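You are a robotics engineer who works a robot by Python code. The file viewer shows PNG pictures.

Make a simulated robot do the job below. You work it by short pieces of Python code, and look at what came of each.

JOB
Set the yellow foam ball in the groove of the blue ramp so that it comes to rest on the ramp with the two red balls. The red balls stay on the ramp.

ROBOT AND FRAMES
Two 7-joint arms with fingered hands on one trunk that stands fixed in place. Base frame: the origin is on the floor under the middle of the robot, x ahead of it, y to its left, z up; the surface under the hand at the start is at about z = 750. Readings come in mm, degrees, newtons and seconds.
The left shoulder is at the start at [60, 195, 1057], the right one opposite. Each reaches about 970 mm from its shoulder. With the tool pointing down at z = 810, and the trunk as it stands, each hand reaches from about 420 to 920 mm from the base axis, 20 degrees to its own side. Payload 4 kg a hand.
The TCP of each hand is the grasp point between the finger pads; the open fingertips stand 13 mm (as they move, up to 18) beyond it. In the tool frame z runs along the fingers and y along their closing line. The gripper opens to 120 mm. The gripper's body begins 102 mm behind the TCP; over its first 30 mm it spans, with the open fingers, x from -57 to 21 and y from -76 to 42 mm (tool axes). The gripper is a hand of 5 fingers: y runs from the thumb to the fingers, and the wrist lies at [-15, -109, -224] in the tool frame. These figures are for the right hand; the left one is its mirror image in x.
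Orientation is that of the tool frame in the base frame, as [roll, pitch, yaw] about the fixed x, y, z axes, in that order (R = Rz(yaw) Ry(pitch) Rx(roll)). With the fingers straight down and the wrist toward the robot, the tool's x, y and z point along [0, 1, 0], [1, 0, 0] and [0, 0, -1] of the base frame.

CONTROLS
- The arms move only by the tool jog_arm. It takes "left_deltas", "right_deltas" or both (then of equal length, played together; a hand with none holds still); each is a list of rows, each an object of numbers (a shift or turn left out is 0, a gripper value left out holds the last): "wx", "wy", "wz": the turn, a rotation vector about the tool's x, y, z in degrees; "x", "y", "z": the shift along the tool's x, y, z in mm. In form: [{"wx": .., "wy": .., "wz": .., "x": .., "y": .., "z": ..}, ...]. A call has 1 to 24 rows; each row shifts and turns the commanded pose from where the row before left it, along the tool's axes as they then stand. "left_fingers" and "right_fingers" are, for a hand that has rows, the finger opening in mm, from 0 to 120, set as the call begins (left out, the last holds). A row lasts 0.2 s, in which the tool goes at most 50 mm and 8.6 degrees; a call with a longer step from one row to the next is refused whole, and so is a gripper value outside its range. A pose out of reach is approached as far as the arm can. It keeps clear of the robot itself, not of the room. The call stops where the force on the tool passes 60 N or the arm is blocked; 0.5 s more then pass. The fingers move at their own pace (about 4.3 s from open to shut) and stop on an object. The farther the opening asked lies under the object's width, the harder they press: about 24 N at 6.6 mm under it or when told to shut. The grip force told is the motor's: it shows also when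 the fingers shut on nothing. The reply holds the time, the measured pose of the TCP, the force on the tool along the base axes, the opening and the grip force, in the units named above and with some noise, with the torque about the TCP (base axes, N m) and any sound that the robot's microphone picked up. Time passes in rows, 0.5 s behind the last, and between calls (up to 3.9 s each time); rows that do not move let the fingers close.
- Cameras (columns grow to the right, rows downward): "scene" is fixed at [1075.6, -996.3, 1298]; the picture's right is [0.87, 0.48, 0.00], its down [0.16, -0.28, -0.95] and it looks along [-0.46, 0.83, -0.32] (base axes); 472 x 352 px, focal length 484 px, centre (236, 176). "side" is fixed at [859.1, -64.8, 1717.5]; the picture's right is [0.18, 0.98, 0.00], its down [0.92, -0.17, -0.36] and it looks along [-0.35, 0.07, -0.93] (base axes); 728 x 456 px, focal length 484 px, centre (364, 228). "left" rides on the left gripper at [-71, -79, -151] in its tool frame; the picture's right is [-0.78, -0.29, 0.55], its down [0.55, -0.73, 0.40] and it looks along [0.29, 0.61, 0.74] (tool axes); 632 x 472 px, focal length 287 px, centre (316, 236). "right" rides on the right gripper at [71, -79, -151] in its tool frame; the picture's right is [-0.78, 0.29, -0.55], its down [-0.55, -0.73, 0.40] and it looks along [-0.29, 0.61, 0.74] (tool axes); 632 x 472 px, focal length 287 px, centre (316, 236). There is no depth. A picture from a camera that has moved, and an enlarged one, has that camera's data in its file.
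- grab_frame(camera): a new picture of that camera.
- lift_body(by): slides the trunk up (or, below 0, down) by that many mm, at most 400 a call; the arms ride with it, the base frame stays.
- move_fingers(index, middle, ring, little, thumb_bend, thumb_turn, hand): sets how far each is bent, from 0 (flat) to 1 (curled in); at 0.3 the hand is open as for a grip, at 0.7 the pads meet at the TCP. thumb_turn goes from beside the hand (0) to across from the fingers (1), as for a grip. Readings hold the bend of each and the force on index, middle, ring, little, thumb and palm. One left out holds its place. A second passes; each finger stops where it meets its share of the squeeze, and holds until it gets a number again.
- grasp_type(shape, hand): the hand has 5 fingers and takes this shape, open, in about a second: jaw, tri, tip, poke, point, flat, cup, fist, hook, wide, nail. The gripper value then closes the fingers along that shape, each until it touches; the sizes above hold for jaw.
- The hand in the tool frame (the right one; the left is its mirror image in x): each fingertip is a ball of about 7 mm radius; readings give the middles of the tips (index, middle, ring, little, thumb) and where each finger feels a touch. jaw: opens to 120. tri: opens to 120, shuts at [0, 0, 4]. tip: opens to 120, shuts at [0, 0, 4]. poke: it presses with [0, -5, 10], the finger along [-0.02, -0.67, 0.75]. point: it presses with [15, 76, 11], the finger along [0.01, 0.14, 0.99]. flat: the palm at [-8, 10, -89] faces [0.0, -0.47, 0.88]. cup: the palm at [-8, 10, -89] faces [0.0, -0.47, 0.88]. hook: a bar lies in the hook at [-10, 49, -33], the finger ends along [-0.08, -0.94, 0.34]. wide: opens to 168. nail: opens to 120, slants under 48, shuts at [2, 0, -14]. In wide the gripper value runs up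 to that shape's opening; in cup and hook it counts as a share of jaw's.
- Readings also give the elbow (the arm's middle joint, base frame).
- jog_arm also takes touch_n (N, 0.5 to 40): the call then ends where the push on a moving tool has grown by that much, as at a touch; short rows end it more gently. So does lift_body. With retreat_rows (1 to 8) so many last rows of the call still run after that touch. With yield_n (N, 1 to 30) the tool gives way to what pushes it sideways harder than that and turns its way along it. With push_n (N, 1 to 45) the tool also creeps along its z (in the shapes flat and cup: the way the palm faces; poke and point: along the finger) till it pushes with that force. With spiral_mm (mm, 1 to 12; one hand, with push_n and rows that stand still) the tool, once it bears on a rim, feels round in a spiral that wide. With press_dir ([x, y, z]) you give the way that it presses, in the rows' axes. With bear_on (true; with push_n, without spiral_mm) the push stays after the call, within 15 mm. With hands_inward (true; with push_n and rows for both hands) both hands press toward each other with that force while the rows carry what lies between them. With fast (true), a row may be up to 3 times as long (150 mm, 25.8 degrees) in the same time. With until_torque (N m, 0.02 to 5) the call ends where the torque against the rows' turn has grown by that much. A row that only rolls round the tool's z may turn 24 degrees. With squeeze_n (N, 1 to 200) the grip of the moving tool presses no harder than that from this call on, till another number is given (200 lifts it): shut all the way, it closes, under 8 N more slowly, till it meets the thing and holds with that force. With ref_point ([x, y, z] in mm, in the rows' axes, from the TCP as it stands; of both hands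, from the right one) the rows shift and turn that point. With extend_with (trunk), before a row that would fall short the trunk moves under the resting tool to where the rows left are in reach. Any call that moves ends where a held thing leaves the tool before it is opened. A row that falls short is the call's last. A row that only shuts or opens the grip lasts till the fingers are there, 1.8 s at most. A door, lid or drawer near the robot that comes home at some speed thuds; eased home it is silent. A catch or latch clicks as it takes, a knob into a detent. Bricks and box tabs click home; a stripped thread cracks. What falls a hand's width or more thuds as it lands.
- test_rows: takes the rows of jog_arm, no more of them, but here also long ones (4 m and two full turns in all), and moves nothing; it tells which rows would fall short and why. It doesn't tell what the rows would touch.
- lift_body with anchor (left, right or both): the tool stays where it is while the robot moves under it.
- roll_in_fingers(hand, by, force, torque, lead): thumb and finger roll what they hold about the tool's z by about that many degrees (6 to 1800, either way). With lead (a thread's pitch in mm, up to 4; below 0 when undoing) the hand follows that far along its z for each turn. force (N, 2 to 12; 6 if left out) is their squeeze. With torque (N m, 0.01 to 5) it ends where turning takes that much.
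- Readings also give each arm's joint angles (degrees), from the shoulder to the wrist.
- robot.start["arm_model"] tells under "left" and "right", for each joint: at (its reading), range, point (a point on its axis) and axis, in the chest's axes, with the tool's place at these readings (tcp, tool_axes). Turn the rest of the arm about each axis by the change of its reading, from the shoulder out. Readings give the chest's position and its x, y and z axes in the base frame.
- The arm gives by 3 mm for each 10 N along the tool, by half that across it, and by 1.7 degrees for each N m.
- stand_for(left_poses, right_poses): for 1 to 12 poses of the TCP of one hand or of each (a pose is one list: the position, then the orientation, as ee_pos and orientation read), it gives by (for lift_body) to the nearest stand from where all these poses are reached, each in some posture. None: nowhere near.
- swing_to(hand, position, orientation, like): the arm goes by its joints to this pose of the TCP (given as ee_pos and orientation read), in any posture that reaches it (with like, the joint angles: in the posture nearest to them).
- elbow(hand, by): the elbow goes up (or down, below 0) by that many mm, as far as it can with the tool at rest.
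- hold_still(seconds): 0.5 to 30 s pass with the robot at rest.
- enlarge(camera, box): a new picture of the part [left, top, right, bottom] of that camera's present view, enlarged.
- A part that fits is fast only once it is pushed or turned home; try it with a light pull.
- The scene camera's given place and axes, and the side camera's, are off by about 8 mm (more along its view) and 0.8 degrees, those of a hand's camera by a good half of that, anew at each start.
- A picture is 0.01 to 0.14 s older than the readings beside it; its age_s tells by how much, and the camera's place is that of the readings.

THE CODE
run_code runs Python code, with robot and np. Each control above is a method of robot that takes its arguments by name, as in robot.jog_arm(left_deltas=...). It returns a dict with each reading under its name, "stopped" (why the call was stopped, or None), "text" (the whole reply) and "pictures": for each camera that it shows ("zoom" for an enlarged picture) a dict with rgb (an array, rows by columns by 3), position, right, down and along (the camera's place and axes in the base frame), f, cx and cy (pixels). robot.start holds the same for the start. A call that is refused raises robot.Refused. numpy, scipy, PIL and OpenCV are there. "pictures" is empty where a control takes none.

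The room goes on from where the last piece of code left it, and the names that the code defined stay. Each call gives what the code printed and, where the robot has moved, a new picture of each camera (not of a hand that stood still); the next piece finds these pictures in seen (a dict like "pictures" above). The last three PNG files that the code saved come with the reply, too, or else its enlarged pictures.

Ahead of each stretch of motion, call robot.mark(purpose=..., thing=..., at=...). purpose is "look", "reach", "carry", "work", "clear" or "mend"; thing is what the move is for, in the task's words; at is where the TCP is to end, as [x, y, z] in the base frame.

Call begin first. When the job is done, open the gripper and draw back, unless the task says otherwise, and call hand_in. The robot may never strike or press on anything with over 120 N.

Request:
begin()

```text
The code runs in /workdir/runs/start0.
time_s: 0.0
left_ee_pos: [542.4, 149.2, 1006.0]
left_orientation: [-179.9, 0.0, 90.1]
left_force: [0.0, 0.6, -0.1]
left_moment: [0.03, 0.02, 0.02]
left_gripper_width: 119.5
left_grip_force: 0.0
left_shape: jaw
left_bend: [0.3, 0.3, 0.3, 0.3, 0.3, 0.97]
left_finger forces: [0.1, 0.0, 0.1, 0.0, 0.0, 0.0]
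left_fingertips: [[-5.7, 67.0, 4.5], [10.4, 66.2, 5.8], [28.0, 67.6, 0.7], [42.8, 69.8, -17.7], [0.3, -67.2, 1.5]]
left_joint angles: [-12.2, 5.3, 4.1, 132.5, -73.2, 27.1, 72.6]
left_elbow: [128.0, 296.7, 1390.2]
right_ee_pos: [550.5, -274.7, 1058.4]
right_orientation: [-179.8, -0.1, 90.0]
right_force: [-0.9, -0.3, -0.3]
right_moment: [0.0, 0.01, 0.0]
right_gripper_width: 119.6
right_grip_force: 0.1
right_shape: jaw
right_bend: [0.3, 0.3, 0.3, 0.3, 0.3, 0.97]
right_finger forces: [0.1, 0.0, 0.1, 0.0, 0.1, 0.0]
right_fingertips: [[6.1, 67.2, 4.8], [-10.9, 66.5, 4.9], [-28.2, 67.5, -0.1], [-42.6, 69.7, -18.4], [0.2, -67.5, 1.9]]
right_joint angles: [-3.4, -1.2, 2.1, 121.4, -42.4, 29.2, 30.8]
right_elbow: [90.8, -311.6, 1388.5]
trunk travel left (down, up): [-479.0, 111.0]
chest position: [1.3, -0.3, 1055.7]
chest axes: [[1.0, -0.0002, -0.0013], [0.0002, 1.0, 0.0002], [0.0013, -0.0002, 1.0]]
at 0 s; pictures: scene, right, left, side
```

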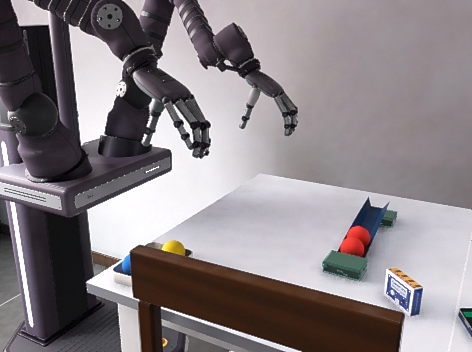

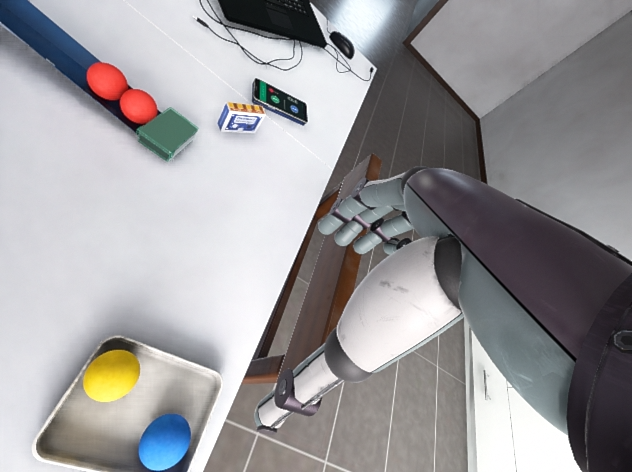

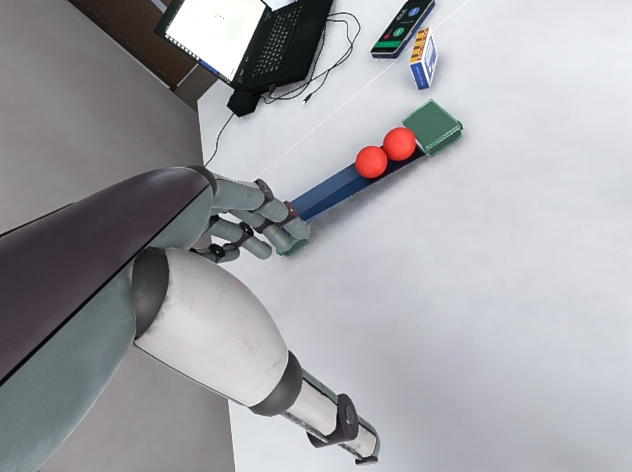

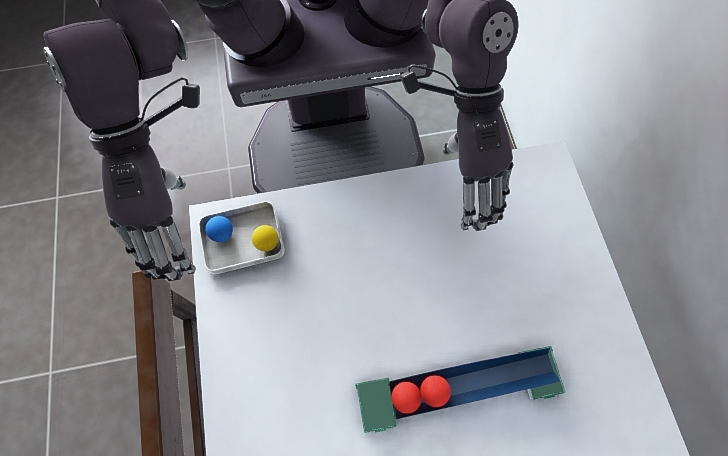

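```python
from PIL import Image
print(robot.start.keys())
for k,p in robot.start['pictures'].items():
    print(k,{a:(b if a!='rgb' else b.shape) for a,b in p.items()})
print(robot.start['arm_model'])
def enl(cam,box,name):
    r=robot.enlarge(camera=cam,box=box)
    p=r['pictures']['zoom']
    Image.fromarray(p['rgb']).save(name)
    print(name,{a:(b if a!='rgb' else b.shape) for a,b in p.items()})
    return p
z1=enl('side',[340,320,590,456],'z1.png')
z2=enl('scene',[305,185,425,290],'z2.png')
z3=enl('side',[180,185,310,290],'z3.png')
```

```text
dict_keys(['stopped', 'text', 'time_s', 'left_ee_pos', 'left_orientation', 'left_force', 'left_moment', 'left_gripper_width', 'left_grip_force', 'left_shape', 'left_bend', 'left_finger forces', 'left_fingertips', 'left_joint angles', 'left_elbow', 'right_ee_pos', 'right_orientation', 'right_force', 'right_moment', 'right_gripper_width', 'right_grip_force', 'right_shape', 'right_bend', 'right_finger forces', 'right_fingertips', 'right_joint angles', 'right_elbow', 'trunk travel left (down, up)', 'chest position', 'chest axes', 'pictures', 'arm_model'])
scene {'position': array([1075.6, -996.3, 1298. ]), 'right': array([0.8745, 0.485 , 0.    ]), 'down': array([ 0.1574, -0.2837, -0.9459]), 'along': array([-0.4588,  0.8272, -0.3244]), 'f': 483.6, 'cx': 236.0, 'cy': 176.0, 'age_s': 0.072, 'rgb': (352, 472, 3)}
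right {'position': array([ 471.6, -203.7, 1209.7]), 'right': array([ 0.2919, -0.7856,  0.5456]), 'down': array([-0.736 , -0.5488, -0.3963]), 'along': array([ 0.6108, -0.2858, -0.7384]), 'f': 286.8, 'cx': 316.0, 'cy': 236.0, 'age_s': 0.095, 'rgb': (472, 632, 3)}
left {'position': array([ 463.9,   78.3, 1155.7]), 'right': array([-0.2915, -0.7847, -0.547 ]), 'down': array([-0.735 ,  0.5497, -0.397 ]), 'along': array([ 0.6123,  0.2863, -0.737 ]), 'f': 286.8, 'cx': 316.0, 'cy': 236.0, 'age_s': 0.087, 'rgb': (472, 632, 3)}
side {'position': array([ 859.1,  -64.8, 1717.5]), 'right': array([0.1835, 0.983 , 0.    ]), 'down': array([ 0.9186, -0.1715, -0.356 ]), 'along': array([-0.3499,  0.0653, -0.9345]), 'f': 483.7, 'cx': 364.0, 'cy': 228.0, 'age_s': 0.09, 'rgb': (456, 728, 3)}
{'left': {'at': [-12.18, 5.28, 4.08, 132.45, -73.19, 27.1, 72.61], 'range': [[-129.0, 129.0], [-84.0, 118.0], [-147.0, 147.0], [2.0, 147.0], [-164.0, 164.0], [-115.0, 115.0], [-172.0, 172.0]], 'point': [[58.8, 137.8, -155.8], [58.6, 194.9, 0.3], [68.0, 229.0, 99.9], [125.9, 297.7, 332.6], [225.7, 250.0, 288.0], [430.3, 164.8, 174.3], [472.5, 164.7, 118.5]], 'axis': [[-0.0012, 0.3431, 0.9393], [0.2115, 0.9181, -0.3351], [-0.0887, -0.3234, -0.9421], [0.2802, 0.8995, -0.3352], [-0.6453, 0.435, 0.628], [0.7613, 0.2988, 0.5754], [-0.6031, 0.0004, 0.7977]], 'slides': [False, False, False, False, False, False, False], 'tcp': [539.3, 149.7, -49.2], 'tool_axes': [[0.0003, 1.0, -0.0003], [1.0, -0.0003, 0.0015], [0.0015, -0.0003, -1.0]]}, 'right': {'at': [-3.41, -1.15, 2.11, 121.41, -42.39, 29.18, 30.77], 'range': [[-129.0, 129.0], [-84.0, 118.0], [-147.0, 147.0], [2.0, 147.0], [-164.0, 164.0], [-115.0, 115.0], [-172.0, 172.0]], 'point': [[58.8, -137.5, -155.7], [58.6, -194.4, 0.4], [56.4, -230.7, 99.6], [88.6, -312.4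, 333.2], [204.8, -293.5, 314.1], [438.3, -289.0, 227.3], [480.5, -288.9, 171.5]], 'axis': [[0.0012, 0.3427, -0.9395], [-0.06, 0.9378, 0.342], [-0.0213, -0.3438, 0.9388], [-0.0966, 0.9353, 0.3403], [0.8604, 0.2504, -0.4439], [-0.4087, 0.8593, -0.3075], [0.6028, 0.0012, -0.7979]], 'slides': [False, False, False, False, False, False, False], 'tcp': [547.2, -273.7, 3.8], 'tool_axes': [[-0.0007, 1.0, 0.0009], [1.0, 0.0007, 0.0012], [0.0012, 0.0009, -1.0]]}}
z1.png {'position': array([ 859.1,  -64.8, 1717.5]), 'right': array([0.1835, 0.983 , 0.    ]), 'down': array([ 0.9186, -0.1715, -0.356 ]), 'along': array([-0.3499,  0.0653, -0.9345]), 'f': 1408.6, 'cx': 69.9, 'cy': -207.9, 'age_s': 0.09, 'rgb': (456, 728, 3)}
z2.png {'position': array([1075.6, -996.3, 1298. ]), 'right': array([0.8745, 0.485 , 0.    ]), 'down': array([ 0.1574, -0.2837, -0.9459]), 'along': array([-0.4588,  0.8272, -0.3244]), 'f': 1621.1, 'cx': -196.5, 'cy': -30.2, 'age_s': 0.072, 'rgb': (352, 472, 3)}
z3.png {'position': array([ 859.1,  -64.8, 1717.5]), 'right': array([0.1835, 0.983 , 0.    ]), 'down': array([ 0.9186, -0.1715, -0.356 ]), 'along': array([-0.3499,  0.0653, -0.9345]), 'f': 2100.8, 'cx': 880.8, 'cy': 186.7, 'age_s': 0.09, 'rgb': (456, 728, 3)}
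at 0 s; pictures: z1.png, z2.png, z3.png
```

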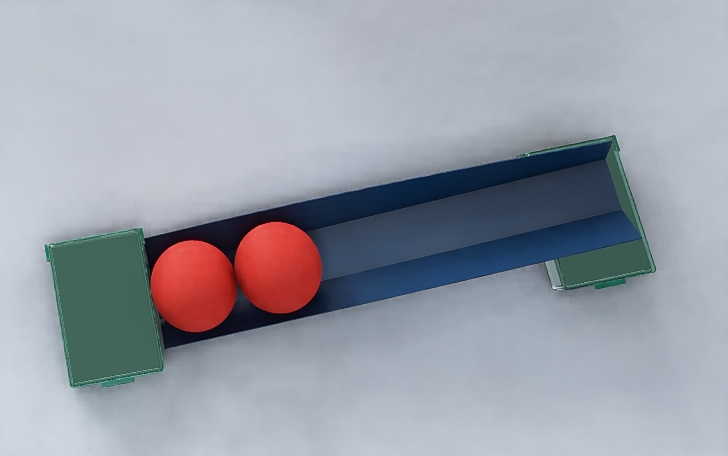

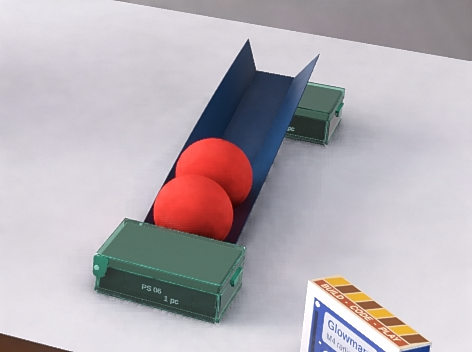

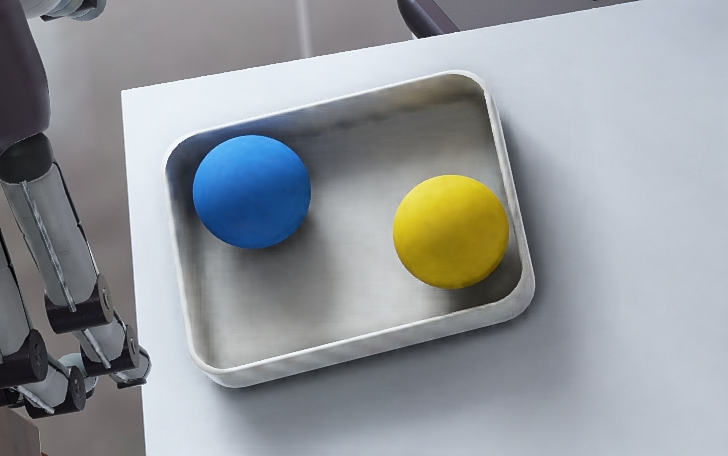

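```python
z4=enl('left',[265,85,480,265],'z4.png')
z5=enl('right',[0,0,220,175],'z5.png')
z6=enl('right',[15,315,235,472],'z6.png')
```

```text
z4.png {'position': array([ 463.9,   78.3, 1155.7]), 'right': array([-0.2915, -0.7847, -0.547 ]), 'down': array([-0.735 ,  0.5497, -0.397 ]), 'along': array([ 0.6123,  0.2863, -0.737 ]), 'f': 752.0, 'cx': 167.8, 'cy': 396.0, 'age_s': 0.087, 'rgb': (472, 632, 3)}
z5.png {'position': array([ 471.6, -203.7, 1209.7]), 'right': array([ 0.2919, -0.7856,  0.5456]), 'down': array([-0.736 , -0.5488, -0.3963]), 'along': array([ 0.6108, -0.2858, -0.7384]), 'f': 773.5, 'cx': 852.3, 'cy': 636.5, 'age_s': 0.095, 'rgb': (472, 632, 3)}
z6.png {'position': array([ 471.6, -203.7, 1209.7]), 'right': array([ 0.2919, -0.7856,  0.5456]), 'down': array([-0.736 , -0.5488, -0.3963]), 'along': array([ 0.6108, -0.2858, -0.7384]), 'f': 823.9, 'cx': 864.7, 'cy': -206.0, 'age_s': 0.095, 'rgb': (472, 632, 3)}
at 0 s; pictures: z4.png, z5.png, z6.png
```

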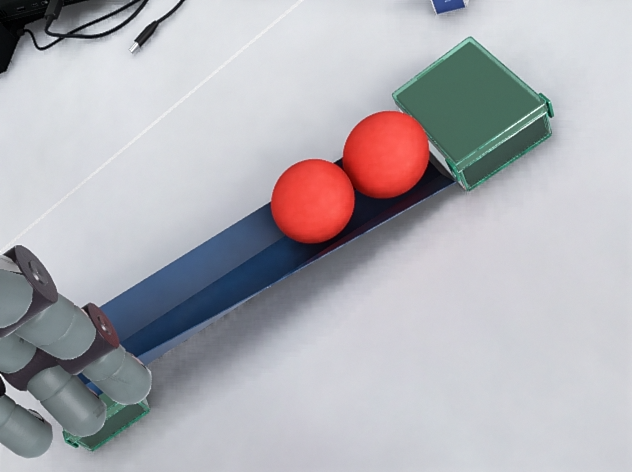

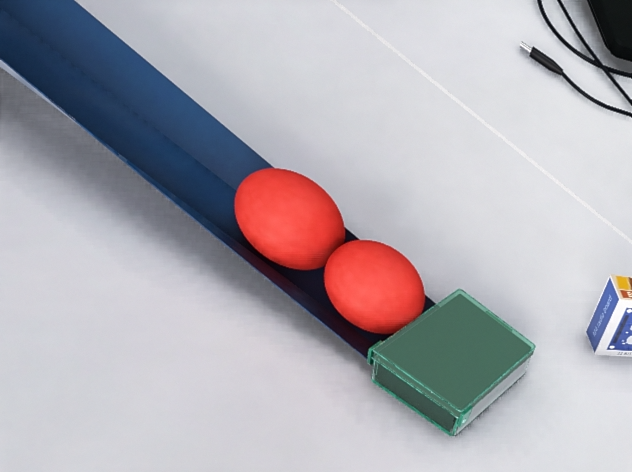

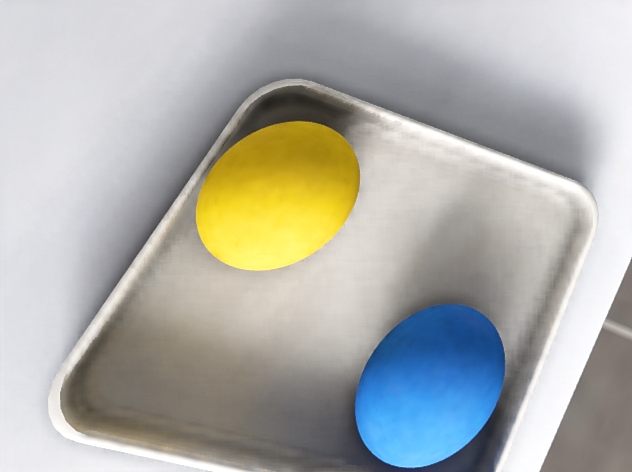

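```python
z7=enl('scene',[95,220,215,310],'z7.png')
```

```text
z7.png {'position': array([1075.6, -996.3, 1298. ]), 'right': array([0.8745, 0.485 , 0.    ]), 'down': array([ 0.1574, -0.2837, -0.9459]), 'along': array([-0.4588,  0.8272, -0.3244]), 'f': 1891.2, 'cx': 552.8, 'cy': -172.1, 'age_s': 0.072, 'rgb': (352, 472, 3)}
at 0 s; pictures: z7.png
```

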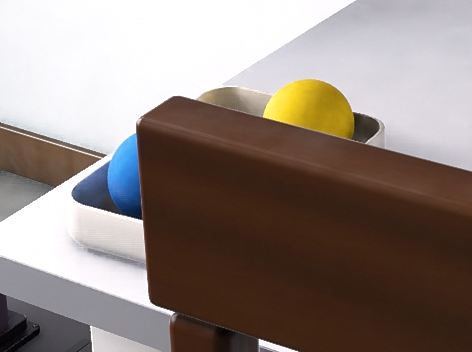

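```python
import cv2
from scipy.optimize import least_squares
from scipy.spatial.transform import Rotation as Rot
np.set_printoptions(precision=2,suppress=True)
def ray(p,u,v):
    d=p['along']+p['right']*(u-p['cx'])/p['f']+p['down']*(v-p['cy'])/p['f']
    return d/np.linalg.norm(d)
def proj(p,X):
    d=np.array(X,float)-p['position']
    return np.array([p['cx']+p['f']*(d@p['right'])/(d@p['along']),p['cy']+p['f']*(d@p['down'])/(d@p['along'])])
def onz(p,u,v,z):
    d=ray(p,u,v);return p['position']+d*(z-p['position'][2])/d[2]
def tri(rs):
    A=np.zeros((3,3));b=np.zeros(3)
    for o,d in rs:
        M=np.eye(3)-np.outer(d,d);A+=M;b+=M@o
    X=np.linalg.solve(A,b)
    return X,[round(float(np.linalg.norm(np.cross(X-o,d))),1) for o,d in rs]
def mask(p,col):
    h=cv2.cvtColor(p['rgb'],cv2.COLOR_RGB2HSV).astype(int)
    H,S,V=h[...,0],h[...,1],h[...,2]
    if col=='y': m=(H>18)&(H<35)&(S>140)&(V>90)
    if col=='r': m=((H<8)|(H>172))&(S>120)&(V>110)
    if col=='b': m=(H>98)&(H<112)&(S>140)&(V>100)
    return m.astype(np.uint8)
def cone(p,col,seed,rpx):
    m=mask(p,col)
    cs,_=cv2.findContours(m,cv2.RETR_EXTERNAL,cv2.CHAIN_APPROX_NONE)
    pts=np.vstack([c[:,0,:] for c in cs if len(c)>30]).astype(float)+0.5
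    d=np.linalg.norm(pts-seed,axis=1)
    pts=pts[(d>0.6*rpx)&(d<1.4*rpx)]
    R=np.array([ray(p,*q) for q in pts])
    best=None;rng=np.random.default_rng(0)
    for i in range(500):
        s=R[rng.choice(len(R),3,replace=False)]
        n=np.cross(s[1]-s[0],s[2]-s[0]);
        if np.linalg.norm(n)<1e-9: continue
        n/=np.linalg.norm(n)
        if n@s[0]<0:n=-n
        a=np.arccos(np.clip(R@n,-1,1));a0=np.arccos(np.clip(s[0]@n,-1,1))
        inl=abs(a-a0)<1.0/p['f']
        if best is None or inl.sum()>best[0].sum():best=(inl,n,a0)
    inl,n,a0=best
    def f(x):
        n=ray(p,x[0],x[1]);return (np.arccos(np.clip(R[inl]@n,-1,1))-x[2])*p['f']
    s=least_squares(f,[*proj(p,p['position']+n),a0])
    return p['position'],ray(p,*s.x[:2]),s.x[2]+0.5/p['f'],s.x[:2],inl.mean()
obs={'y':[cone(z3,'y',(451,231),57),cone(z6,'y',(278,195),77),cone(z7,'y',(308,125),46)],
'b':[cone(z3,'b',(252,191),58),cone(z6,'b',(430,386),77)],
'r1':[cone(z1,'r',(193,286),45),cone(z2,'r',(193,214),40),cone(z4,'r',(386,154),43),cone(z5,'r',(374,286),48)],
'r2':[cone(z1,'r',(278,267),45),cone(z2,'r',(214,176),39),cone(z4,'r',(313,201),42),cone(z5,'r',(290,218),52)]}
for k,o in obs.items():
    X,e=tri([(a[0],a[1]) for a in o])
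    print(k,X,e,[round(np.linalg.norm(X-a[0])*np.sin(a[2]),1) for a in o],[(a[3],round(a[4],2)) for a in o])
```

```text
y [ 485.81 -205.22  778.58] [6.7, 3.5, 9.1] [np.float64(26.8), np.float64(26.5), np.float64(25.9)] [(array([451.35, 232.21]), np.float64(0.89)), (array([281.74, 192.39]), np.float64(0.78)), (array([309.  , 125.17]), np.float64(0.74))]
b [ 448.55 -296.4   764.51] [1.9, 1.9] [np.float64(27.5), np.float64(27.5)] [(array([252.13, 191.15]), np.float64(0.83)), (array([433.02, 382.95]), np.float64(0.82))]
r1 [837.86  15.02 777.32] [10.7, 14.4, 5.8, 3.9] [np.float64(27.2), np.float64(26.8), np.float64(27.1), np.float64(26.7)] [(array([193.76, 285.51]), np.float64(0.75)), (array([193.02, 212.75]), np.float64(0.6)), (array([385.79, 155.04]), np.float64(0.79)), (array([375.41, 287.52]), np.float64(0.78))]
r2 [837.2   68.74 783.14] [10.5, 14.9, 6.3, 4.8] [np.float64(27.2), np.float64(26.9), np.float64(27.2), np.float64(26.8)] [(array([278.28, 266.99]), np.float64(0.76)), (array([213.43, 175.65]), np.float64(0.7)), (array([312.66, 201.56]), np.float64(0.83)), (array([291.05, 220.25]), np.float64(0.85))]
at 0 s; pictures: none, as the robot has not moved
```

```python
P0=robot.start['pictures']
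cams=['side','scene','left','right']
def cam_of(p):
    for c in cams:
        if np.allclose(p['position'],P0[c]['position'],atol=2): return c
pts={
'A':[(z1,49,245),(z2,95,254),(z4,546,101),(z5,460,415)],
'B':[(z1,142,229),(z2,125,219),(z4,456,166),(z5,370,350)],
'C':[(z1,163,371),(z2,244,249),(z4,392,94),(z5,459,290)],
'D':[(z1,71,387),(z2,220,288),(z4,470,37),(z5,535,345)],
'wn':[(z1,612,141),(z2,248,39)],'wf':[(z1,642,239),(z2,319,54)],
'fn':[(z1,604,160),(z2,256,71)],'ff':[(z1,622,210),(z2,294,78)],
't1':[(z3,121,90),(P0['scene'],86.5,283)],'t2':[(P0['side'],565,142),(P0['scene'],261,173.5)],
'usb':[(z4,131,51),(z5,521,44)],
'y':[(p,*o[3]) for p,o in zip([z3,z6,z7],obs['y'])],
'b':[(p,*o[3]) for p,o in zip([z3,z6],obs['b'])],
'r1':[(p,*o[3]) for p,o in zip([z1,z2,z4,z5],obs['r1'])],
'r2':[(p,*o[3]) for p,o in zip([z1,z2,z4,z5],obs['r2'])],
}
names=list(pts)
X0=np.array([tri([(p['position'],ray(p,u,v)) for p,u,v in pts[n]])[0] for n in names])
def corr(p,c6):
    R=Rot.from_rotvec(np.radians(c6[3:])).as_matrix()
    q=dict(p);q['position']=p['position']+c6[:3]
    for a in('right','down','along'):q[a]=R@p[a]
    return q
def res(x):
    C=x[:24].reshape(4,6);X=x[24:].reshape(-1,3);r=[]
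    for i,c in enumerate(cams):
        s=1 if i<2 else 0.55
        r+=list(C[i,:3]/(6*s))+list(C[i,3:]/(0.55*s))
    for n,Xi in zip(names,X):
        for p,u,v in pts[n]:
            c=cam_of(p);q=corr(p,C[cams.index(c)])
            sig=(0.25 if n in obs else 0.6)*p['f']/P0[c]['f']
            r+=list((proj(q,Xi)-(u,v))/sig)
    g=lambda n:X[names.index(n)]
    r+=[(g('t1')[2]-750)/3,(g('t2')[2]-g('t1')[2])/0.5,(g('usb')[2]-g('t1')[2]-3)/1.5,(g('y')[2]-g('b')[2])/0.5]
    r+=[(g(n)[2]-g('A')[2])/0.7 for n in 'BCD']
    return np.array(r)
s=least_squares(res,np.r_[np.zeros(24),X0.ravel()])
C=s.x[:24].reshape(4,6);XX=dict(zip(names,s.x[24:].reshape(-1,3)))
print(C,s.cost)
cov=np.linalg.inv(s.jac.T@s.jac);sd=np.sqrt(np.diag(cov))[24:].reshape(-1,3)
for n,d in zip(names,sd):print(n,XX[n],d)
cc=lambda p:corr(p,C[cams.index(cam_of(p))])
for k,o in obs.items():
    print(k,[round(float(np.linalg.norm(XX[k]-cc(pp[0])['position'])*np.sin(a[2])),1) for a,pp in zip(o,pts[k])])
```

```text
[[-7.92  0.12 -9.5   0.13  0.27 -0.31]
 [ 9.5  -3.53  3.42  0.19  0.08 -0.33]
 [ 2.99 -2.01 -1.57 -0.    0.15 -0.21]
 [-3.47  3.04  3.59  0.15 -0.01  0.23]] 13.718222756145458
A [795.44 -66.91 777.13] [2.84 2.71 2.58]
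B [796.66  -7.45 777.01] [2.89 2.76 2.61]
C [880.81 -10.8  777.2 ] [3.08 2.83 2.63]
D [879.61 -67.95 777.13] [3.03 2.79 2.62]
wn [803.55 289.87 811.07] [3.37 3.95 3.59]
wf [862.56 289.63 808.93] [3.44 3.98 3.64]
fn [812.39 292.   783.14] [3.42 4.02 3.68]
ff [843.86 293.45 782.52] [3.47 4.04 3.71]
t1 [ 365.95 -354.96  749.85] [3.27 3.06 2.56]
t2 [367.93 496.87 749.85] [4.51 5.32 2.61]
usb [1192.26  128.49  753.1 ] [6.75 3.93 2.9 ]
y [ 484.05 -197.95  781.46] [2.69 2.62 2.58]
b [ 445.98 -287.67  781.5 ] [2.77 2.76 2.63]
r1 [836.69  17.95 779.97] [2.96 2.77 2.57]
r2 [836.31  71.27 785.98] [3.01 2.85 2.59]
y [26.4, 26.5, 26.2]
b [26.8, 26.7]
r1 [26.9, 27.0, 26.8, 26.8]
r2 [26.9, 27.1, 26.9, 26.8]
at 0 s; pictures: none, as the robot has not moved
```

```python
import matplotlib
matplotlib.use('Agg')
import matplotlib.pyplot as plt
def ortho(p,z,x0,x1,y0,y1,s=4):
    xs=np.arange(x0,x1,1/s);ys=np.arange(y0,y1,1/s)
    G=np.stack(np.meshgrid(xs,ys,indexing='ij'),-1)
    D=np.concatenate([G,np.full(G.shape[:2]+(1,),z)],-1)-p['position']
    u=p['cx']+p['f']*(D@p['right'])/(D@p['along'])-.5;v=p['cy']+p['f']*(D@p['down'])/(D@p['along'])-.5
    return cv2.remap(p['rgb'],u.astype(np.float32),v.astype(np.float32),cv2.INTER_LINEAR)
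fig,ax=plt.subplots(2,2,figsize=(14,11))
for a,z in zip(ax.ravel(),[772,777,782,787]):
    i1=ortho(cc(z3),z,390,560,-350,-140);i2=ortho(cc(z6),z,390,560,-350,-140)
    a.imshow((i1//2+i2//2),extent=(-350,-140,560,390));a.set_title(str(z))
    for k in 'yb':a.add_patch(plt.Circle(XX[k][1::-1],26.8,fill=False,color='r'))
plt.tight_layout();plt.savefig('o.png',dpi=90)
```

```text
Traceback (most recent call last):
  File "code6", line 1, in <module>
    import matplotlib
ModuleNotFoundError: No module named 'matplotlib'
at 0 s; pictures: none, as the robot has not moved
```

```python
def ortho(p,z,x0,x1,y0,y1,s=3):
    xs=np.arange(x0,x1,1/s);ys=np.arange(y0,y1,1/s)
    G=np.stack(np.meshgrid(xs,ys,indexing='ij'),-1)
    D=np.concatenate([G,np.full(G.shape[:2]+(1,),z)],-1)-p['position']
    u=p['cx']+p['f']*(D@p['right'])/(D@p['along'])-.5;v=p['cy']+p['f']*(D@p['down'])/(D@p['along'])-.5
    return cv2.remap(p['rgb'],u.astype(np.float32),v.astype(np.float32),cv2.INTER_LINEAR)
ims=[]
for z in [772,777,782,787]:
    i1=ortho(cc(z3),z,380,560,-350,-140);i2=ortho(cc(z6),z,380,560,-350,-140)
    im=np.ascontiguousarray(i1//2+i2//2)
    for k in 'yb':cv2.circle(im,(int((XX[k][1]+350)*3),int((XX[k][0]-380)*3)),int(26.8*3),(255,0,0),1)
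    cv2.putText(im,str(z),(10,30),0,1,(255,0,0),2);ims.append(im)
Image.fromarray(np.vstack([np.hstack(ims[:2]),np.hstack(ims[2:])])).save('o.png')
```

```text
at 0 s; pictures: o.png
```

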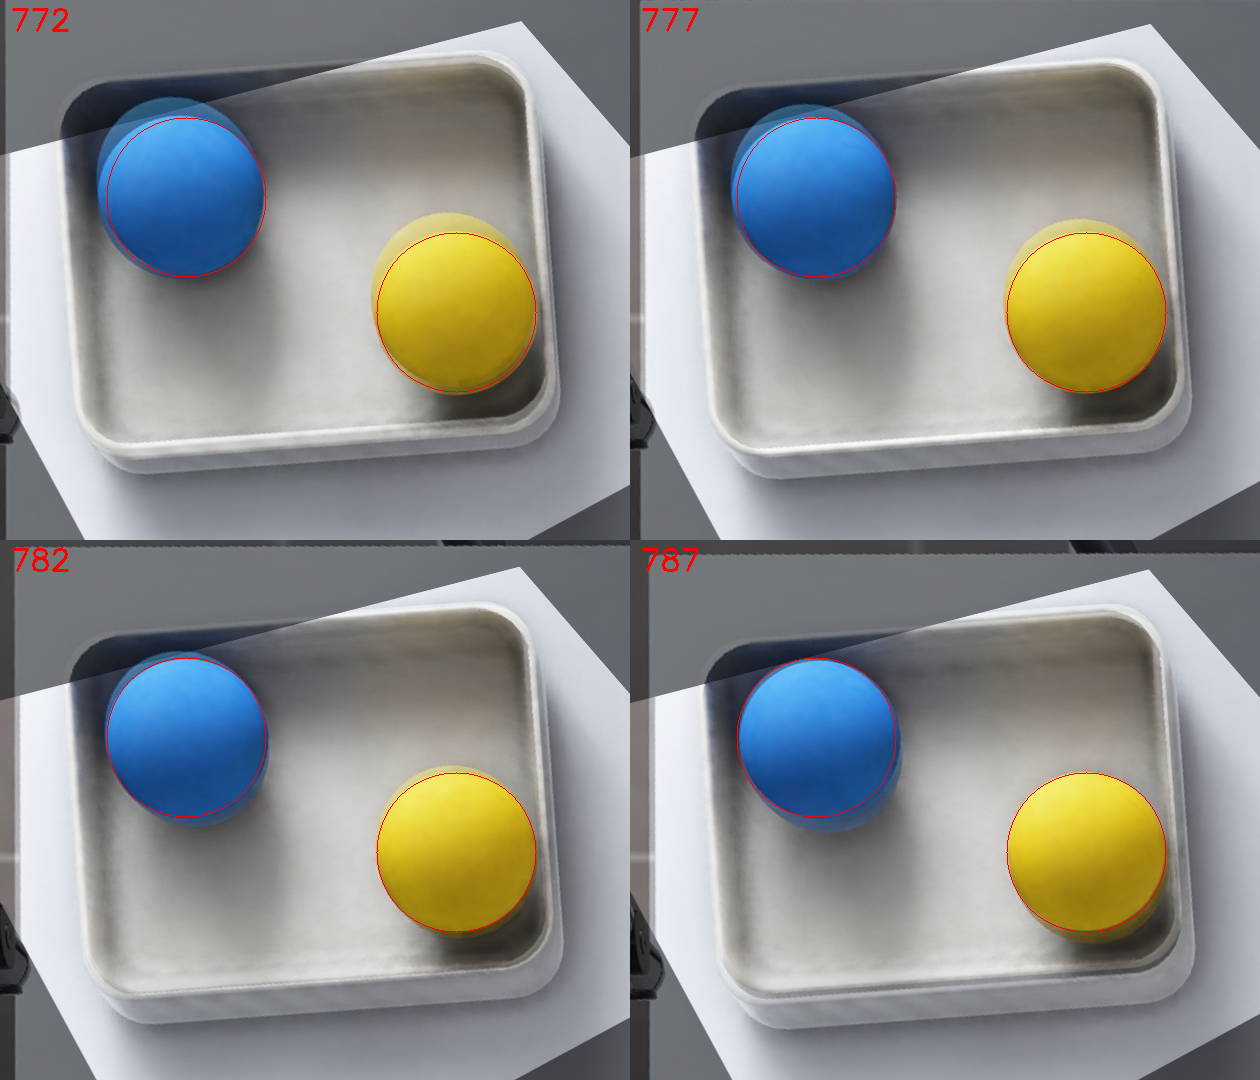

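```python
from scipy.spatial.transform import Slerp
R0=np.array([[0,1,0],[1,0,0],[0,0,-1.]]).T
def ori(yaw,tilt,side=0):
    return Rot.from_euler('z',yaw,degrees=True).as_matrix()@Rot.from_euler('y',-tilt,degrees=True).as_matrix()@Rot.from_euler('x',side,degrees=True).as_matrix()@R0
eul=lambda R:list(Rot.from_matrix(R).as_euler('xyz',degrees=True))
def pose(r,h='left'):
    return np.array(r[h+'_ee_pos'],float),Rot.from_euler('xyz',r[h+'_orientation'],degrees=True).as_matrix()
def rows_from(p,R,way):
    out=[]
    for q,Q in way:
        t=R.T@(q-p);w=Rot.from_matrix(R.T@Q).as_rotvec(degrees=True)
        out.append(dict(zip(['x','y','z','wx','wy','wz'],map(float,[*t,*w]))));p,R=q,Q
    return out
for h,Rp,Rq in [('left',ori(-15,12),ori(0,0)),('right',ori(0,12),ori(0,0))]:
    p,R=pose(robot.start,h)
    way=[(np.array([475,-195,860.]),Rp),(np.array([484,-198,790.]),Rp),(np.array([490,-190,870.]),Rp),(np.array([835,130,880.]),Rq),(np.array([835,130,805.]),Rq),(np.array([835,130,880.]),Rq),(np.array([740,140,950.]),Rq)]
    print(h,robot.test_rows(**{h+'_deltas':rows_from(p,R,way)})['text'])
sd_=cc(P0['side']);sc_=cc(P0['scene'])
print('chest',tri([(sd_['position'],ray(sd_,232,92)),(sc_['position'],ray(sc_,70,188))]),tri([(sd_['position'],ray(sd_,432,60)),(sc_['position'],ray(sc_,171,151))]))
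print('chair',tri([(sd_['position'],ray(sd_,133,273)),(sc_['position'],ray(sc_,130,251))]))
```

```text
left every row is in reach
left fingertips at the last pose, as now bent (base frame): [[806.0, 134.0, 946.0], [806.0, 151.0, 946.0], [807.0, 168.0, 951.0], [808.0, 183.0, 969.0], [672.0, 140.0, 949.0]]
right right hand would fall short: row 2, 4, 5, 6, 7 (row 2: joint 1, 4 at its end (1 is at the shoulder); short by 59.0 mm and 0.0 degrees; another posture of the arm reaches the last pose; with extend_with the robot looks for a place from which the rows are in reach)
right fingertips at the last pose, as now bent (base frame): [[805.0, 147.0, 946.0], [805.0, 130.0, 946.0], [806.0, 113.0, 951.0], [807.0, 98.0, 969.0], [671.0, 141.0, 949.0]]
chest (array([ 193.55, -213.91,  888.94]), [4.1, 4.1]) (array([186.97, 210.57, 879.22]), [1.3, 1.3])
chair (array([ 550.2 , -413.21,  898.79]), [0.6, 0.6])
at 0 s; pictures: scene, side
```

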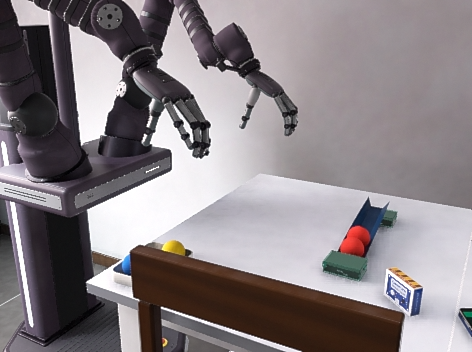

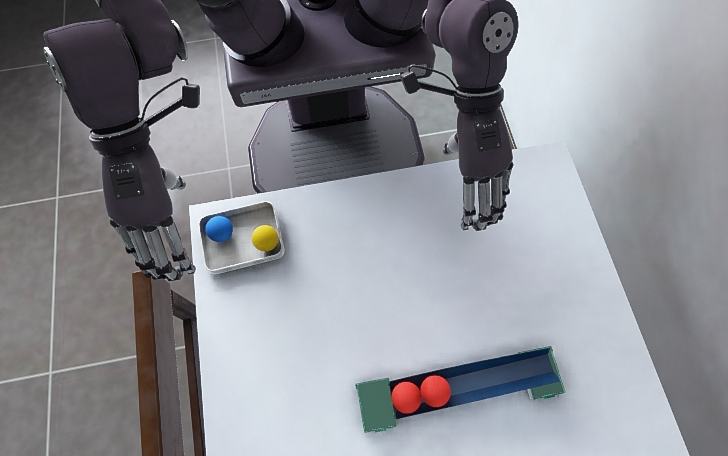

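```python
def bez(ctrl,Ra,Rb,n,ease=True):
    ctrl=[np.array(c,float) for c in ctrl]
    def B(t):
        c=ctrl
        while len(c)>1:c=[a*(1-t)+b*t for a,b in zip(c[:-1],c[1:])]
        return c[0]
    ts=np.linspace(0,1,400);Pn=np.array([B(t) for t in ts]);L=np.r_[0,np.cumsum(np.linalg.norm(np.diff(Pn,axis=0),axis=1))];L/=L[-1]
    sl=Slerp([0,1],Rot.from_matrix([Ra,Rb]));way=[]
    for i in range(1,n+1):
        u=i/n;s=u*u*(3-2*u) if ease else u
        way.append((B(np.interp(s,L,ts)),sl(min(s,1)).as_matrix()))
    return way
Rp=ori(-12,12)
p,R=pose(robot.start)
ballT=np.array([2,0,11.])
pg=XX['y']-Rp@ballT
pre=pg-Rp[:,2]*60
way=bez([p,p+np.array([-25,-150,-40]),pre-Rp[:,2]*70,pre],R,Rp,16)
rows=rows_from(p,R,way)
print(pg,pre,max(np.linalg.norm([r['x'],r['y'],r['z']]) for r in rows))
t=robot.test_rows(left_deltas=rows)['text'];print(t)
if 'every row is in reach' in t:
    robot.mark(purpose='reach',thing='yellow foam ball',at=[float(v) for v in pg])
    r=robot.jog_arm(left_deltas=rows,left_fingers=76);print(r['text'])
    cmd=way[-1]
```

```text
[ 481.4  -199.43  792.22] [ 469.19 -196.84  850.91] 37.28187922159073
every row is in reach
left fingertips at the last pose, as now bent (base frame): [[531.0, -216.0, 860.0], [535.0, -200.0, 860.0], [538.0, -183.0, 865.0], [539.0, -168.0, 883.0], [404.0, -183.0, 835.0]]
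time_s: 4.5
left_ee_pos: [466.9, -196.7, 851.4]
left_orientation: [168.2, 0.0, 78.0]
left_force: [-0.7, 0.0, -0.6]
left_moment: [0.01, -0.02, -0.04]
left_gripper_width: 75.5
left_grip_force: 0.1
left_shape: jaw
left_bend: [0.45, 0.45, 0.45, 0.45, 0.45, 0.99]
left_finger forces: [0.0, 0.0, 0.0, 0.1, 0.0, 0.0]
left_fingertips: [[-5.8, 45.0, 4.5], [11.0, 45.4, 5.3], [26.9, 45.4, -0.4], [41.9, 48.9, -14.3], [-0.1, -45.8, 4.0]]
left_joint angles: [-33.4, 48.4, 14.0, 127.4, -123.0, 53.1, 139.6]
left_elbow: [294.9, 109.2, 1307.1]
right_ee_pos: [548.2, -275.3, 1058.1]
right_orientation: [-179.8, -0.1, 90.0]
right_force: [-0.1, 0.2, 0.0]
right_moment: [-0.01, 0.01, 0.0]
right_gripper_width: 119.6
right_grip_force: 0.0
right_shape: jaw
right_bend: [0.3, 0.3, 0.3, 0.3, 0.3, 0.97]
right_finger forces: [0.1, 0.0, 0.0, 0.1, 0.1, 0.0]
right_fingertips: [[6.1, 67.2, 4.8], [-10.9, 66.5, 4.9], [-28.2, 67.5, -0.1], [-42.6, 69.7, -18.4], [0.2, -67.5, 1.9]]
right_joint angles: [-3.4, -1.2, 2.1, 121.4, -42.3, 29.3, 30.7]
right_elbow: [90.8, -311.6, 1388.5]
left joints allow a turn about the tool's z of: [170.0, -110.0]
trunk travel left (down, up): [-479.0, 111.0]
chest position: [2.0, -0.7, 1056.7]
chest axes: [[1.0, 0.0, -0.0015], [0.0, 1.0, 0.0011], [0.0015, -0.0011, 1.0]]
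at 4 s; pictures: scene, left, side
```

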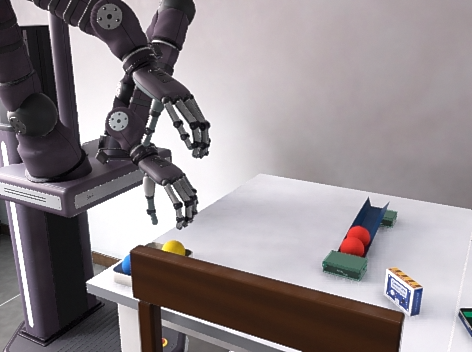

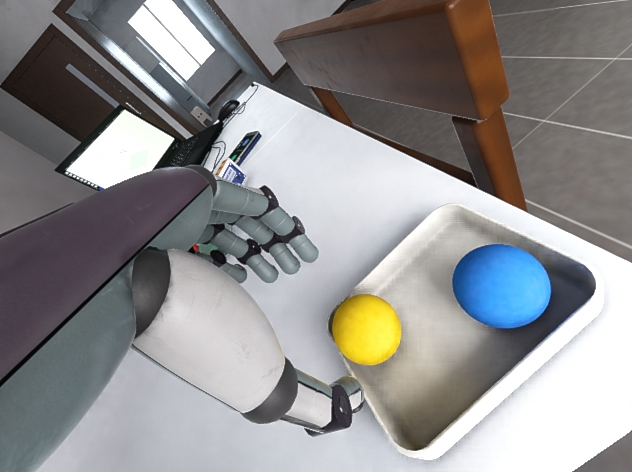

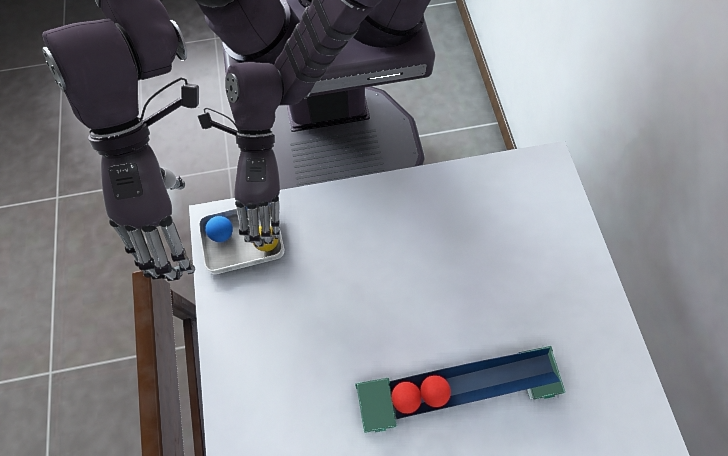

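```python
r_pre=r
z8=enl('left',[230,200,470,450],'z8.png')
z9=enl('scene',[120,170,230,280],'z9.png')
L1=seen['left']
pm,Rm=pose(r)
ps,Rs=pose(robot.start)
def ccL(p,Rm,c6):
    M=Rm@Rs.T
    return corr(p,np.r_[M@c6[:3],M@c6[3:]])
oy=cone(z8,'y',proj(z8,L1['position']+ray(L1,366,329)),35*z8['f']/L1['f'])
ob=cone(L1,'b',(501,286),45)
print(oy,ob)
for q in (z8,ccL(z8,Rm,C[2])):
    for rad in (26.3,26.8,27):
        X=q['position']+ray(q,*oy[3])*rad/np.sin(oy[2]);print(rad,X,Rm.T@(X-pm))
for q in (L1,ccL(L1,Rm,C[2])):
    print('b',q['position']+ray(q,*ob[3])*26.8/np.sin(ob[2]))
for z,q,n in((z8,ccL(z8,Rm,C[2]),'z8.png'),(z9,cc(z9),'z9.png')):
    im=cv2.resize(z['rgb'],None,fx=2,fy=2,interpolation=cv2.INTER_CUBIC)
    for qq,col in((z,(0,0,255)),(q,(255,0,0))):
        for t in r['left_fingertips']:
            X=pm+Rm@np.array(t);u=proj(qq,X)*2
            cv2.circle(im,(int(u[0]),int(u[1])),int(2*7*qq['f']/((X-qq['position'])@qq['along'])),col,1)
    Image.fromarray(im).save(n)
```

```text
z8.png {'position': array([ 347.4, -244.1,  981.3]), 'right': array([-0.33, -0.73, -0.6 ]), 'down': array([-0.51,  0.67, -0.54]), 'along': array([ 0.79,  0.13, -0.59]), 'f': 541.5, 'cx': 251.8, 'cy': 68.0, 'age_s': 0.097, 'rgb': (472, 632, 3)}
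z9.png {'position': array([1075.6, -996.3, 1298. ]), 'right': array([0.87, 0.48, 0.  ]), 'down': array([ 0.16, -0.28, -0.95]), 'along': array([-0.46,  0.83, -0.32]), 'f': 1547.4, 'cx': 431.2, 'cy': 19.2, 'age_s': 0.082, 'rgb': (352, 472, 3)}
(array([ 347.4, -244.1,  981.3]), array([ 0.54,  0.2 , -0.82]), np.float64(0.11036738515675598), array([346.29, 242.41]), np.float64(1.0)) (array([ 347.4, -244.1,  981.3]), array([ 0.41, -0.19, -0.89]), np.float64(0.11994535093066443), array([498.68, 285.61]), np.float64(1.0))
26.3 [ 475.55 -195.92  785.67] [ 2.57 -5.32 66.04]
26.8 [ 477.99 -195.    781.95] [ 3.97 -3.93 70.13]
27 [ 478.96 -194.63  780.46] [ 4.53 -3.38 71.76]
26.3 [ 477.99 -198.76  784.49] [ 0.29 -2.64 67.8 ]
26.8 [ 480.42 -197.85  780.77] [ 1.68 -1.26 71.9 ]
27 [ 481.39 -197.49  779.28] [ 2.24 -0.71 73.53]
b [ 439.86 -285.81  781.61]
b [ 441.98 -288.53  780.41]
at 4 s; pictures: z8.png, z9.png
```

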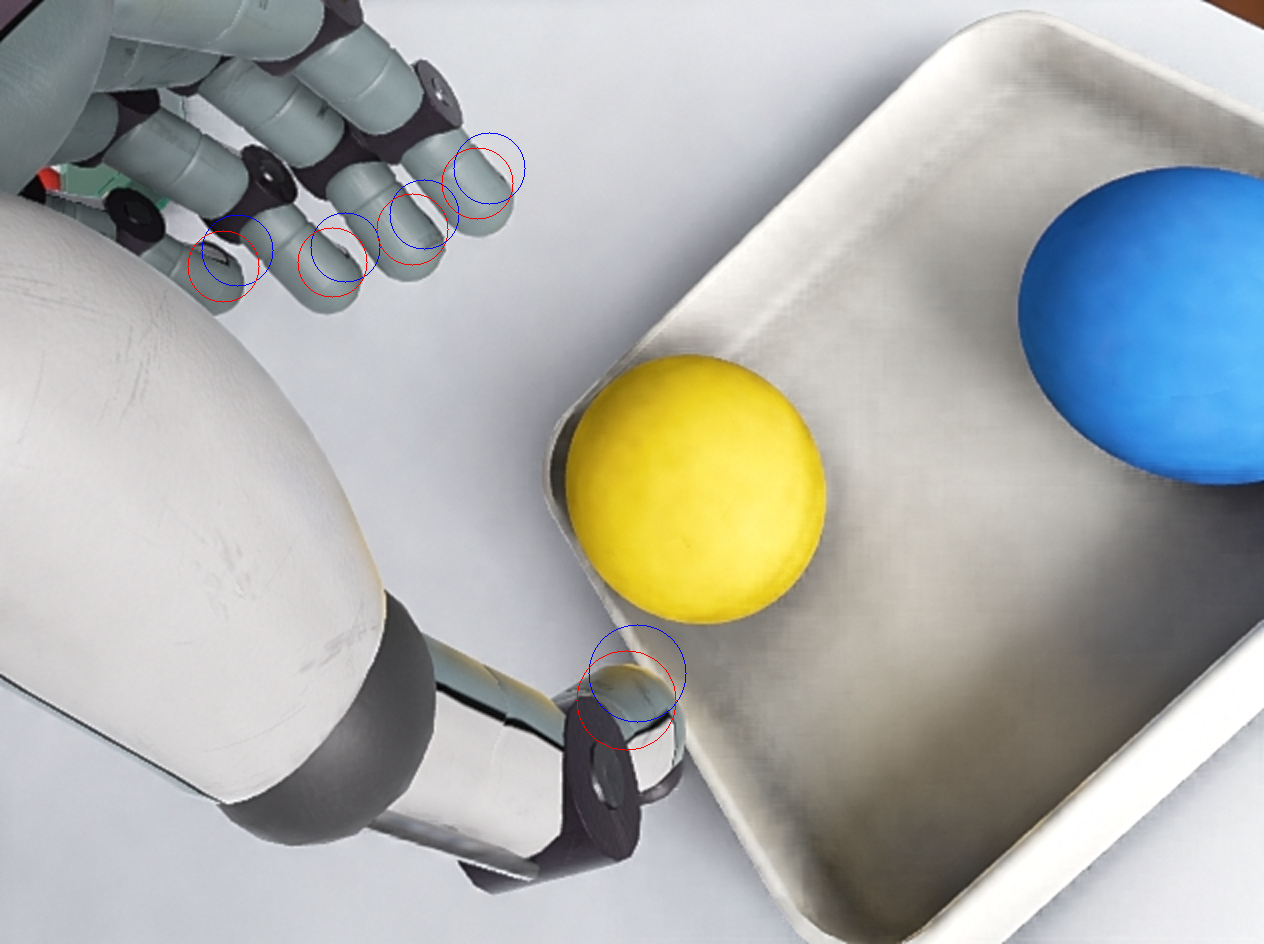

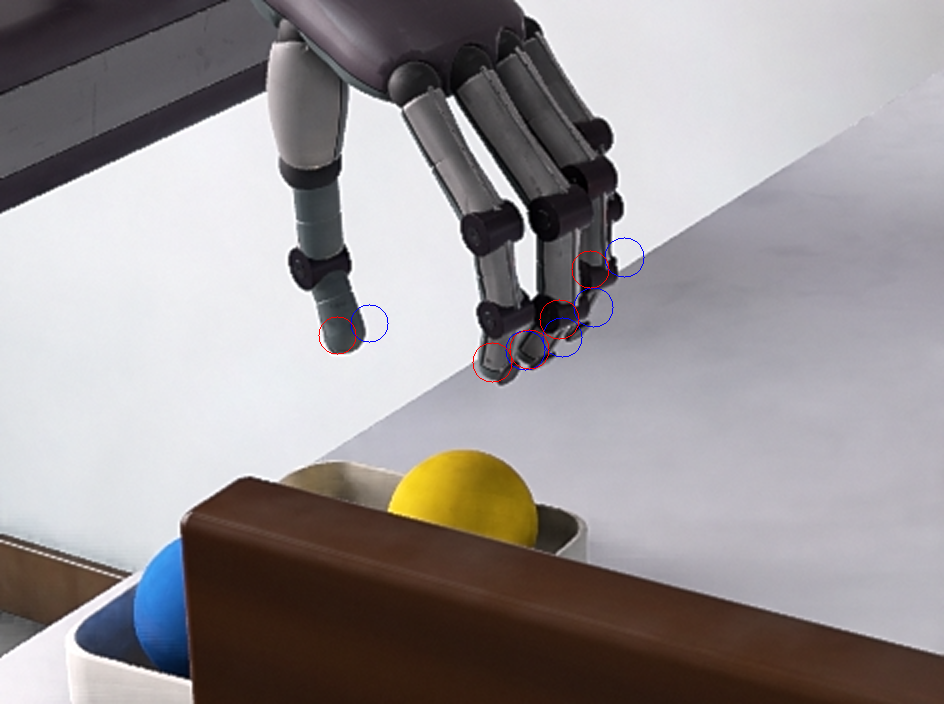

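```python
O=[]  # name, picture, cam, M, u, v, sigma(px of that picture)
for n in names:
    for p,u,v in pts[n]:
        c=cam_of(p);O.append((n,p,c,np.eye(3),u,v,(0.25 if n in obs else 0.6)*p['f']/P0[c]['f'],0))
M1=Rm@Rs.T
O.append(('y',z8,'left',M1,*oy[3],1.0,1));O.append(('b',L1,'left',M1,*ob[3],0.7,1))
K=[]
for t,uv,sg in zip(r_pre['left_fingertips'],[(479,202),(410,247),(327,280),(213,284),(632,712)],[2,2,2,3,4]):
    K.append((pm+Rm@np.array(t),z8,'left',M1,uv[0]/2,uv[1]/2,sg,1))
for i,uv in ((4,(346,334)),(0,(499,365))):
    K.append((pm+Rm@np.array(r_pre['left_fingertips'][i]),z9,'scene',np.eye(3),uv[0]/2,uv[1]/2,1.5,1))
RAD=[('y',z8,'left',M1,oy[2],1),('b',L1,'left',M1,ob[2],1)]+[(k,pp[0],cam_of(pp[0]),np.eye(3),a[2],0) for k,o in obs.items() for a,pp in zip(o,pts[k])]
def solve(NV):
    def cam(x,p,c,M,k):
        c6=x[:24].reshape(4,6)[cams.index(c)]
        off=x[-2-3*NV:-2].reshape(-1,3)[k] if c=='left' else 0
        return corr(p,np.r_[M@c6[:3]+off,M@c6[3:]])
    def res(x):
        C=x[:24].reshape(4,6);X=x[24:24+3*len(names)].reshape(-1,3);r=[];off=x[-2-3*NV:-2].reshape(-1,3)
        g=lambda n:X[names.index(n)]
        for i,c in enumerate(cams):
            s=1 if i<2 else 0.55
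            r+=list(C[i,:3]/(6*s))+list(C[i,3:]/(0.55*s))
        r+=list(off.ravel()/1.0)
        for n,p,c,M,u,v,sg,k in O: r+=list((proj(cam(x,p,c,M,k),g(n))-(u,v))/sg)
        for Xk,p,c,M,u,v,sg,k in K: r+=list((proj(cam(x,p,c,M,k),Xk+off[k])-(u,v))/sg)
        for n,p,c,M,a,k in RAD:
            rad=x[-1] if n=='y' else x[-2]
            r.append((np.arcsin(rad/np.linalg.norm(g(n)-cam(x,p,c,M,k)['position']))-a)*p['f']/0.6)
        r+=[(g('t1')[2]-750)/3,(g('t2')[2]-g('t1')[2])/0.5,(g('usb')[2]-g('t1')[2]-3)/1.5,(g('y')[2]-g('b')[2])/0.5,(x[-1]-x[-2])/0.3]
        r+=[(g(n)[2]-g('A')[2])/0.7 for n in 'BCD']
        return np.array(r)
    s=least_squares(res,np.r_[np.zeros(24),np.array([XX[n] for n in names]).ravel(),np.zeros(3*NV),26.8,26.8])
    print(s.x[:24].reshape(4,6),s.cost,s.x[-2-3*NV:])
    return s.x,dict(zip(names,s.x[24:24+3*len(names)].reshape(-1,3))),cam
x,X2,camf=solve(2)
for n in names:print(n,X2[n])
off=x[-8:-2].reshape(-1,3)
print('ball in tool',Rm.T@(X2['y']-pm-off[1]))
```

```text
[[-7.07 -0.3  -8.9   0.    0.34 -0.41]
 [ 8.46 -6.63  5.43  0.16  0.03 -0.37]
 [ 5.79 -3.05 -1.45 -0.03  0.25 -0.41]
 [-3.98  1.86  5.78  0.07  0.07  0.08]] 21.693791790135997 [-0.37 -0.2  -0.33  0.7   0.23 -0.13 26.81 26.6 ]
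A [795.24 -69.12 777.94]
B [796.53  -9.76 777.86]
C [880.59 -13.34 778.02]
D [879.32 -70.4  777.91]
wn [803.83 287.13 812.06]
wf [862.8  286.73 810.01]
fn [812.65 289.19 784.14]
ff [844.1  290.56 783.58]
t1 [ 364.49 -356.96  750.18]
t2 [368.44 494.97 750.17]
usb [1191.63  124.63  753.55]
y [ 482.99 -199.74  781.69]
b [ 444.45 -289.85  781.57]
r1 [836.53  15.48 780.89]
r2 [836.19  68.69 787.01]
ball in tool [ 0.    1.17 71.33]
at 4 s; pictures: none, as the robot has not moved
```

```python
p,R=cmd
g=p+R@np.array([-1.0,0.5,65.3])
way=bez([p,g],R,R,7)
robot.mark(purpose='reach',thing='yellow foam ball',at=[float(v) for v in g])
r=robot.jog_arm(left_deltas=rows_from(p,R,way));cmd=way[-1]
def show(r):
    print('stopped',r['stopped']);print('\n'.join(l for l in r['text'].split('\n') if not l.startswith(('right','chest','trunk'))))
show(r)
if r['stopped'] is None and np.linalg.norm(r['left_force'])<3 and max(r['left_finger forces'])<1:
    r=robot.jog_arm(left_deltas=[{'z':0}]*3,left_fingers=44,squeeze_n=8);show(r)
```

```text
stopped None
time_s: 6.2
left_ee_pos: [480.3, -201.4, 787.1]
left_orientation: [168.2, -0.1, 78.0]
left_force: [-0.4, -0.5, -1.2]
left_moment: [0.03, 0.03, 0.02]
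left_gripper_width: 75.5
left_grip_force: 0.0
left_shape: jaw
left_bend: [0.45, 0.45, 0.45, 0.45, 0.45, 0.99]
left_finger forces: [0.1, 0.1, 0.1, 0.1, 0.0, 0.0]
left_fingertips: [[-5.8, 45.0, 4.5], [11.0, 45.4, 5.3], [26.9, 45.4, -0.4], [41.9, 48.9, -14.3], [-0.1, -45.8, 4.0]]
left_joint angles: [-31.9, 57.8, 10.7, 122.9, -131.3, 54.6, 145.2]
left_elbow: [325.5, 84.3, 1263.4]
left joints allow a turn about the tool's z of: [190.0, -120.0]
stopped None
time_s: 8.2
left_ee_pos: [480.1, -201.4, 787.3]
left_orientation: [168.2, 0.0, 78.0]
left_force: [0.5, 0.1, 0.6]
left_mean force: [0.19, -0.13, 0.24]
left_moment: [-0.04, -0.03, 0.01]
left_gripper_width: 35.3
left_grip_force: 1.1
left_shape: jaw
left_bend: [0.6, 0.59, 0.65, 0.65, 0.57, 1.0]
left_finger forces: [0.1, 0.0, 0.0, 0.0, 0.1, 0.0]
left_fingertips: [[-6.0, 22.2, 4.9], [11.1, 22.6, 5.9], [27.3, 16.2, 0.1], [42.1, 18.5, -15.2], [0.8, -29.9, 3.8]]
left_joint angles: [-31.9, 57.8, 10.7, 123.0, -131.3, 54.6, 145.2]
left_elbow: [325.5, 84.3, 1263.4]
left joints allow a turn about the tool's z of: [190.0, -120.0]
at 8 s; pictures: scene, left, side
```

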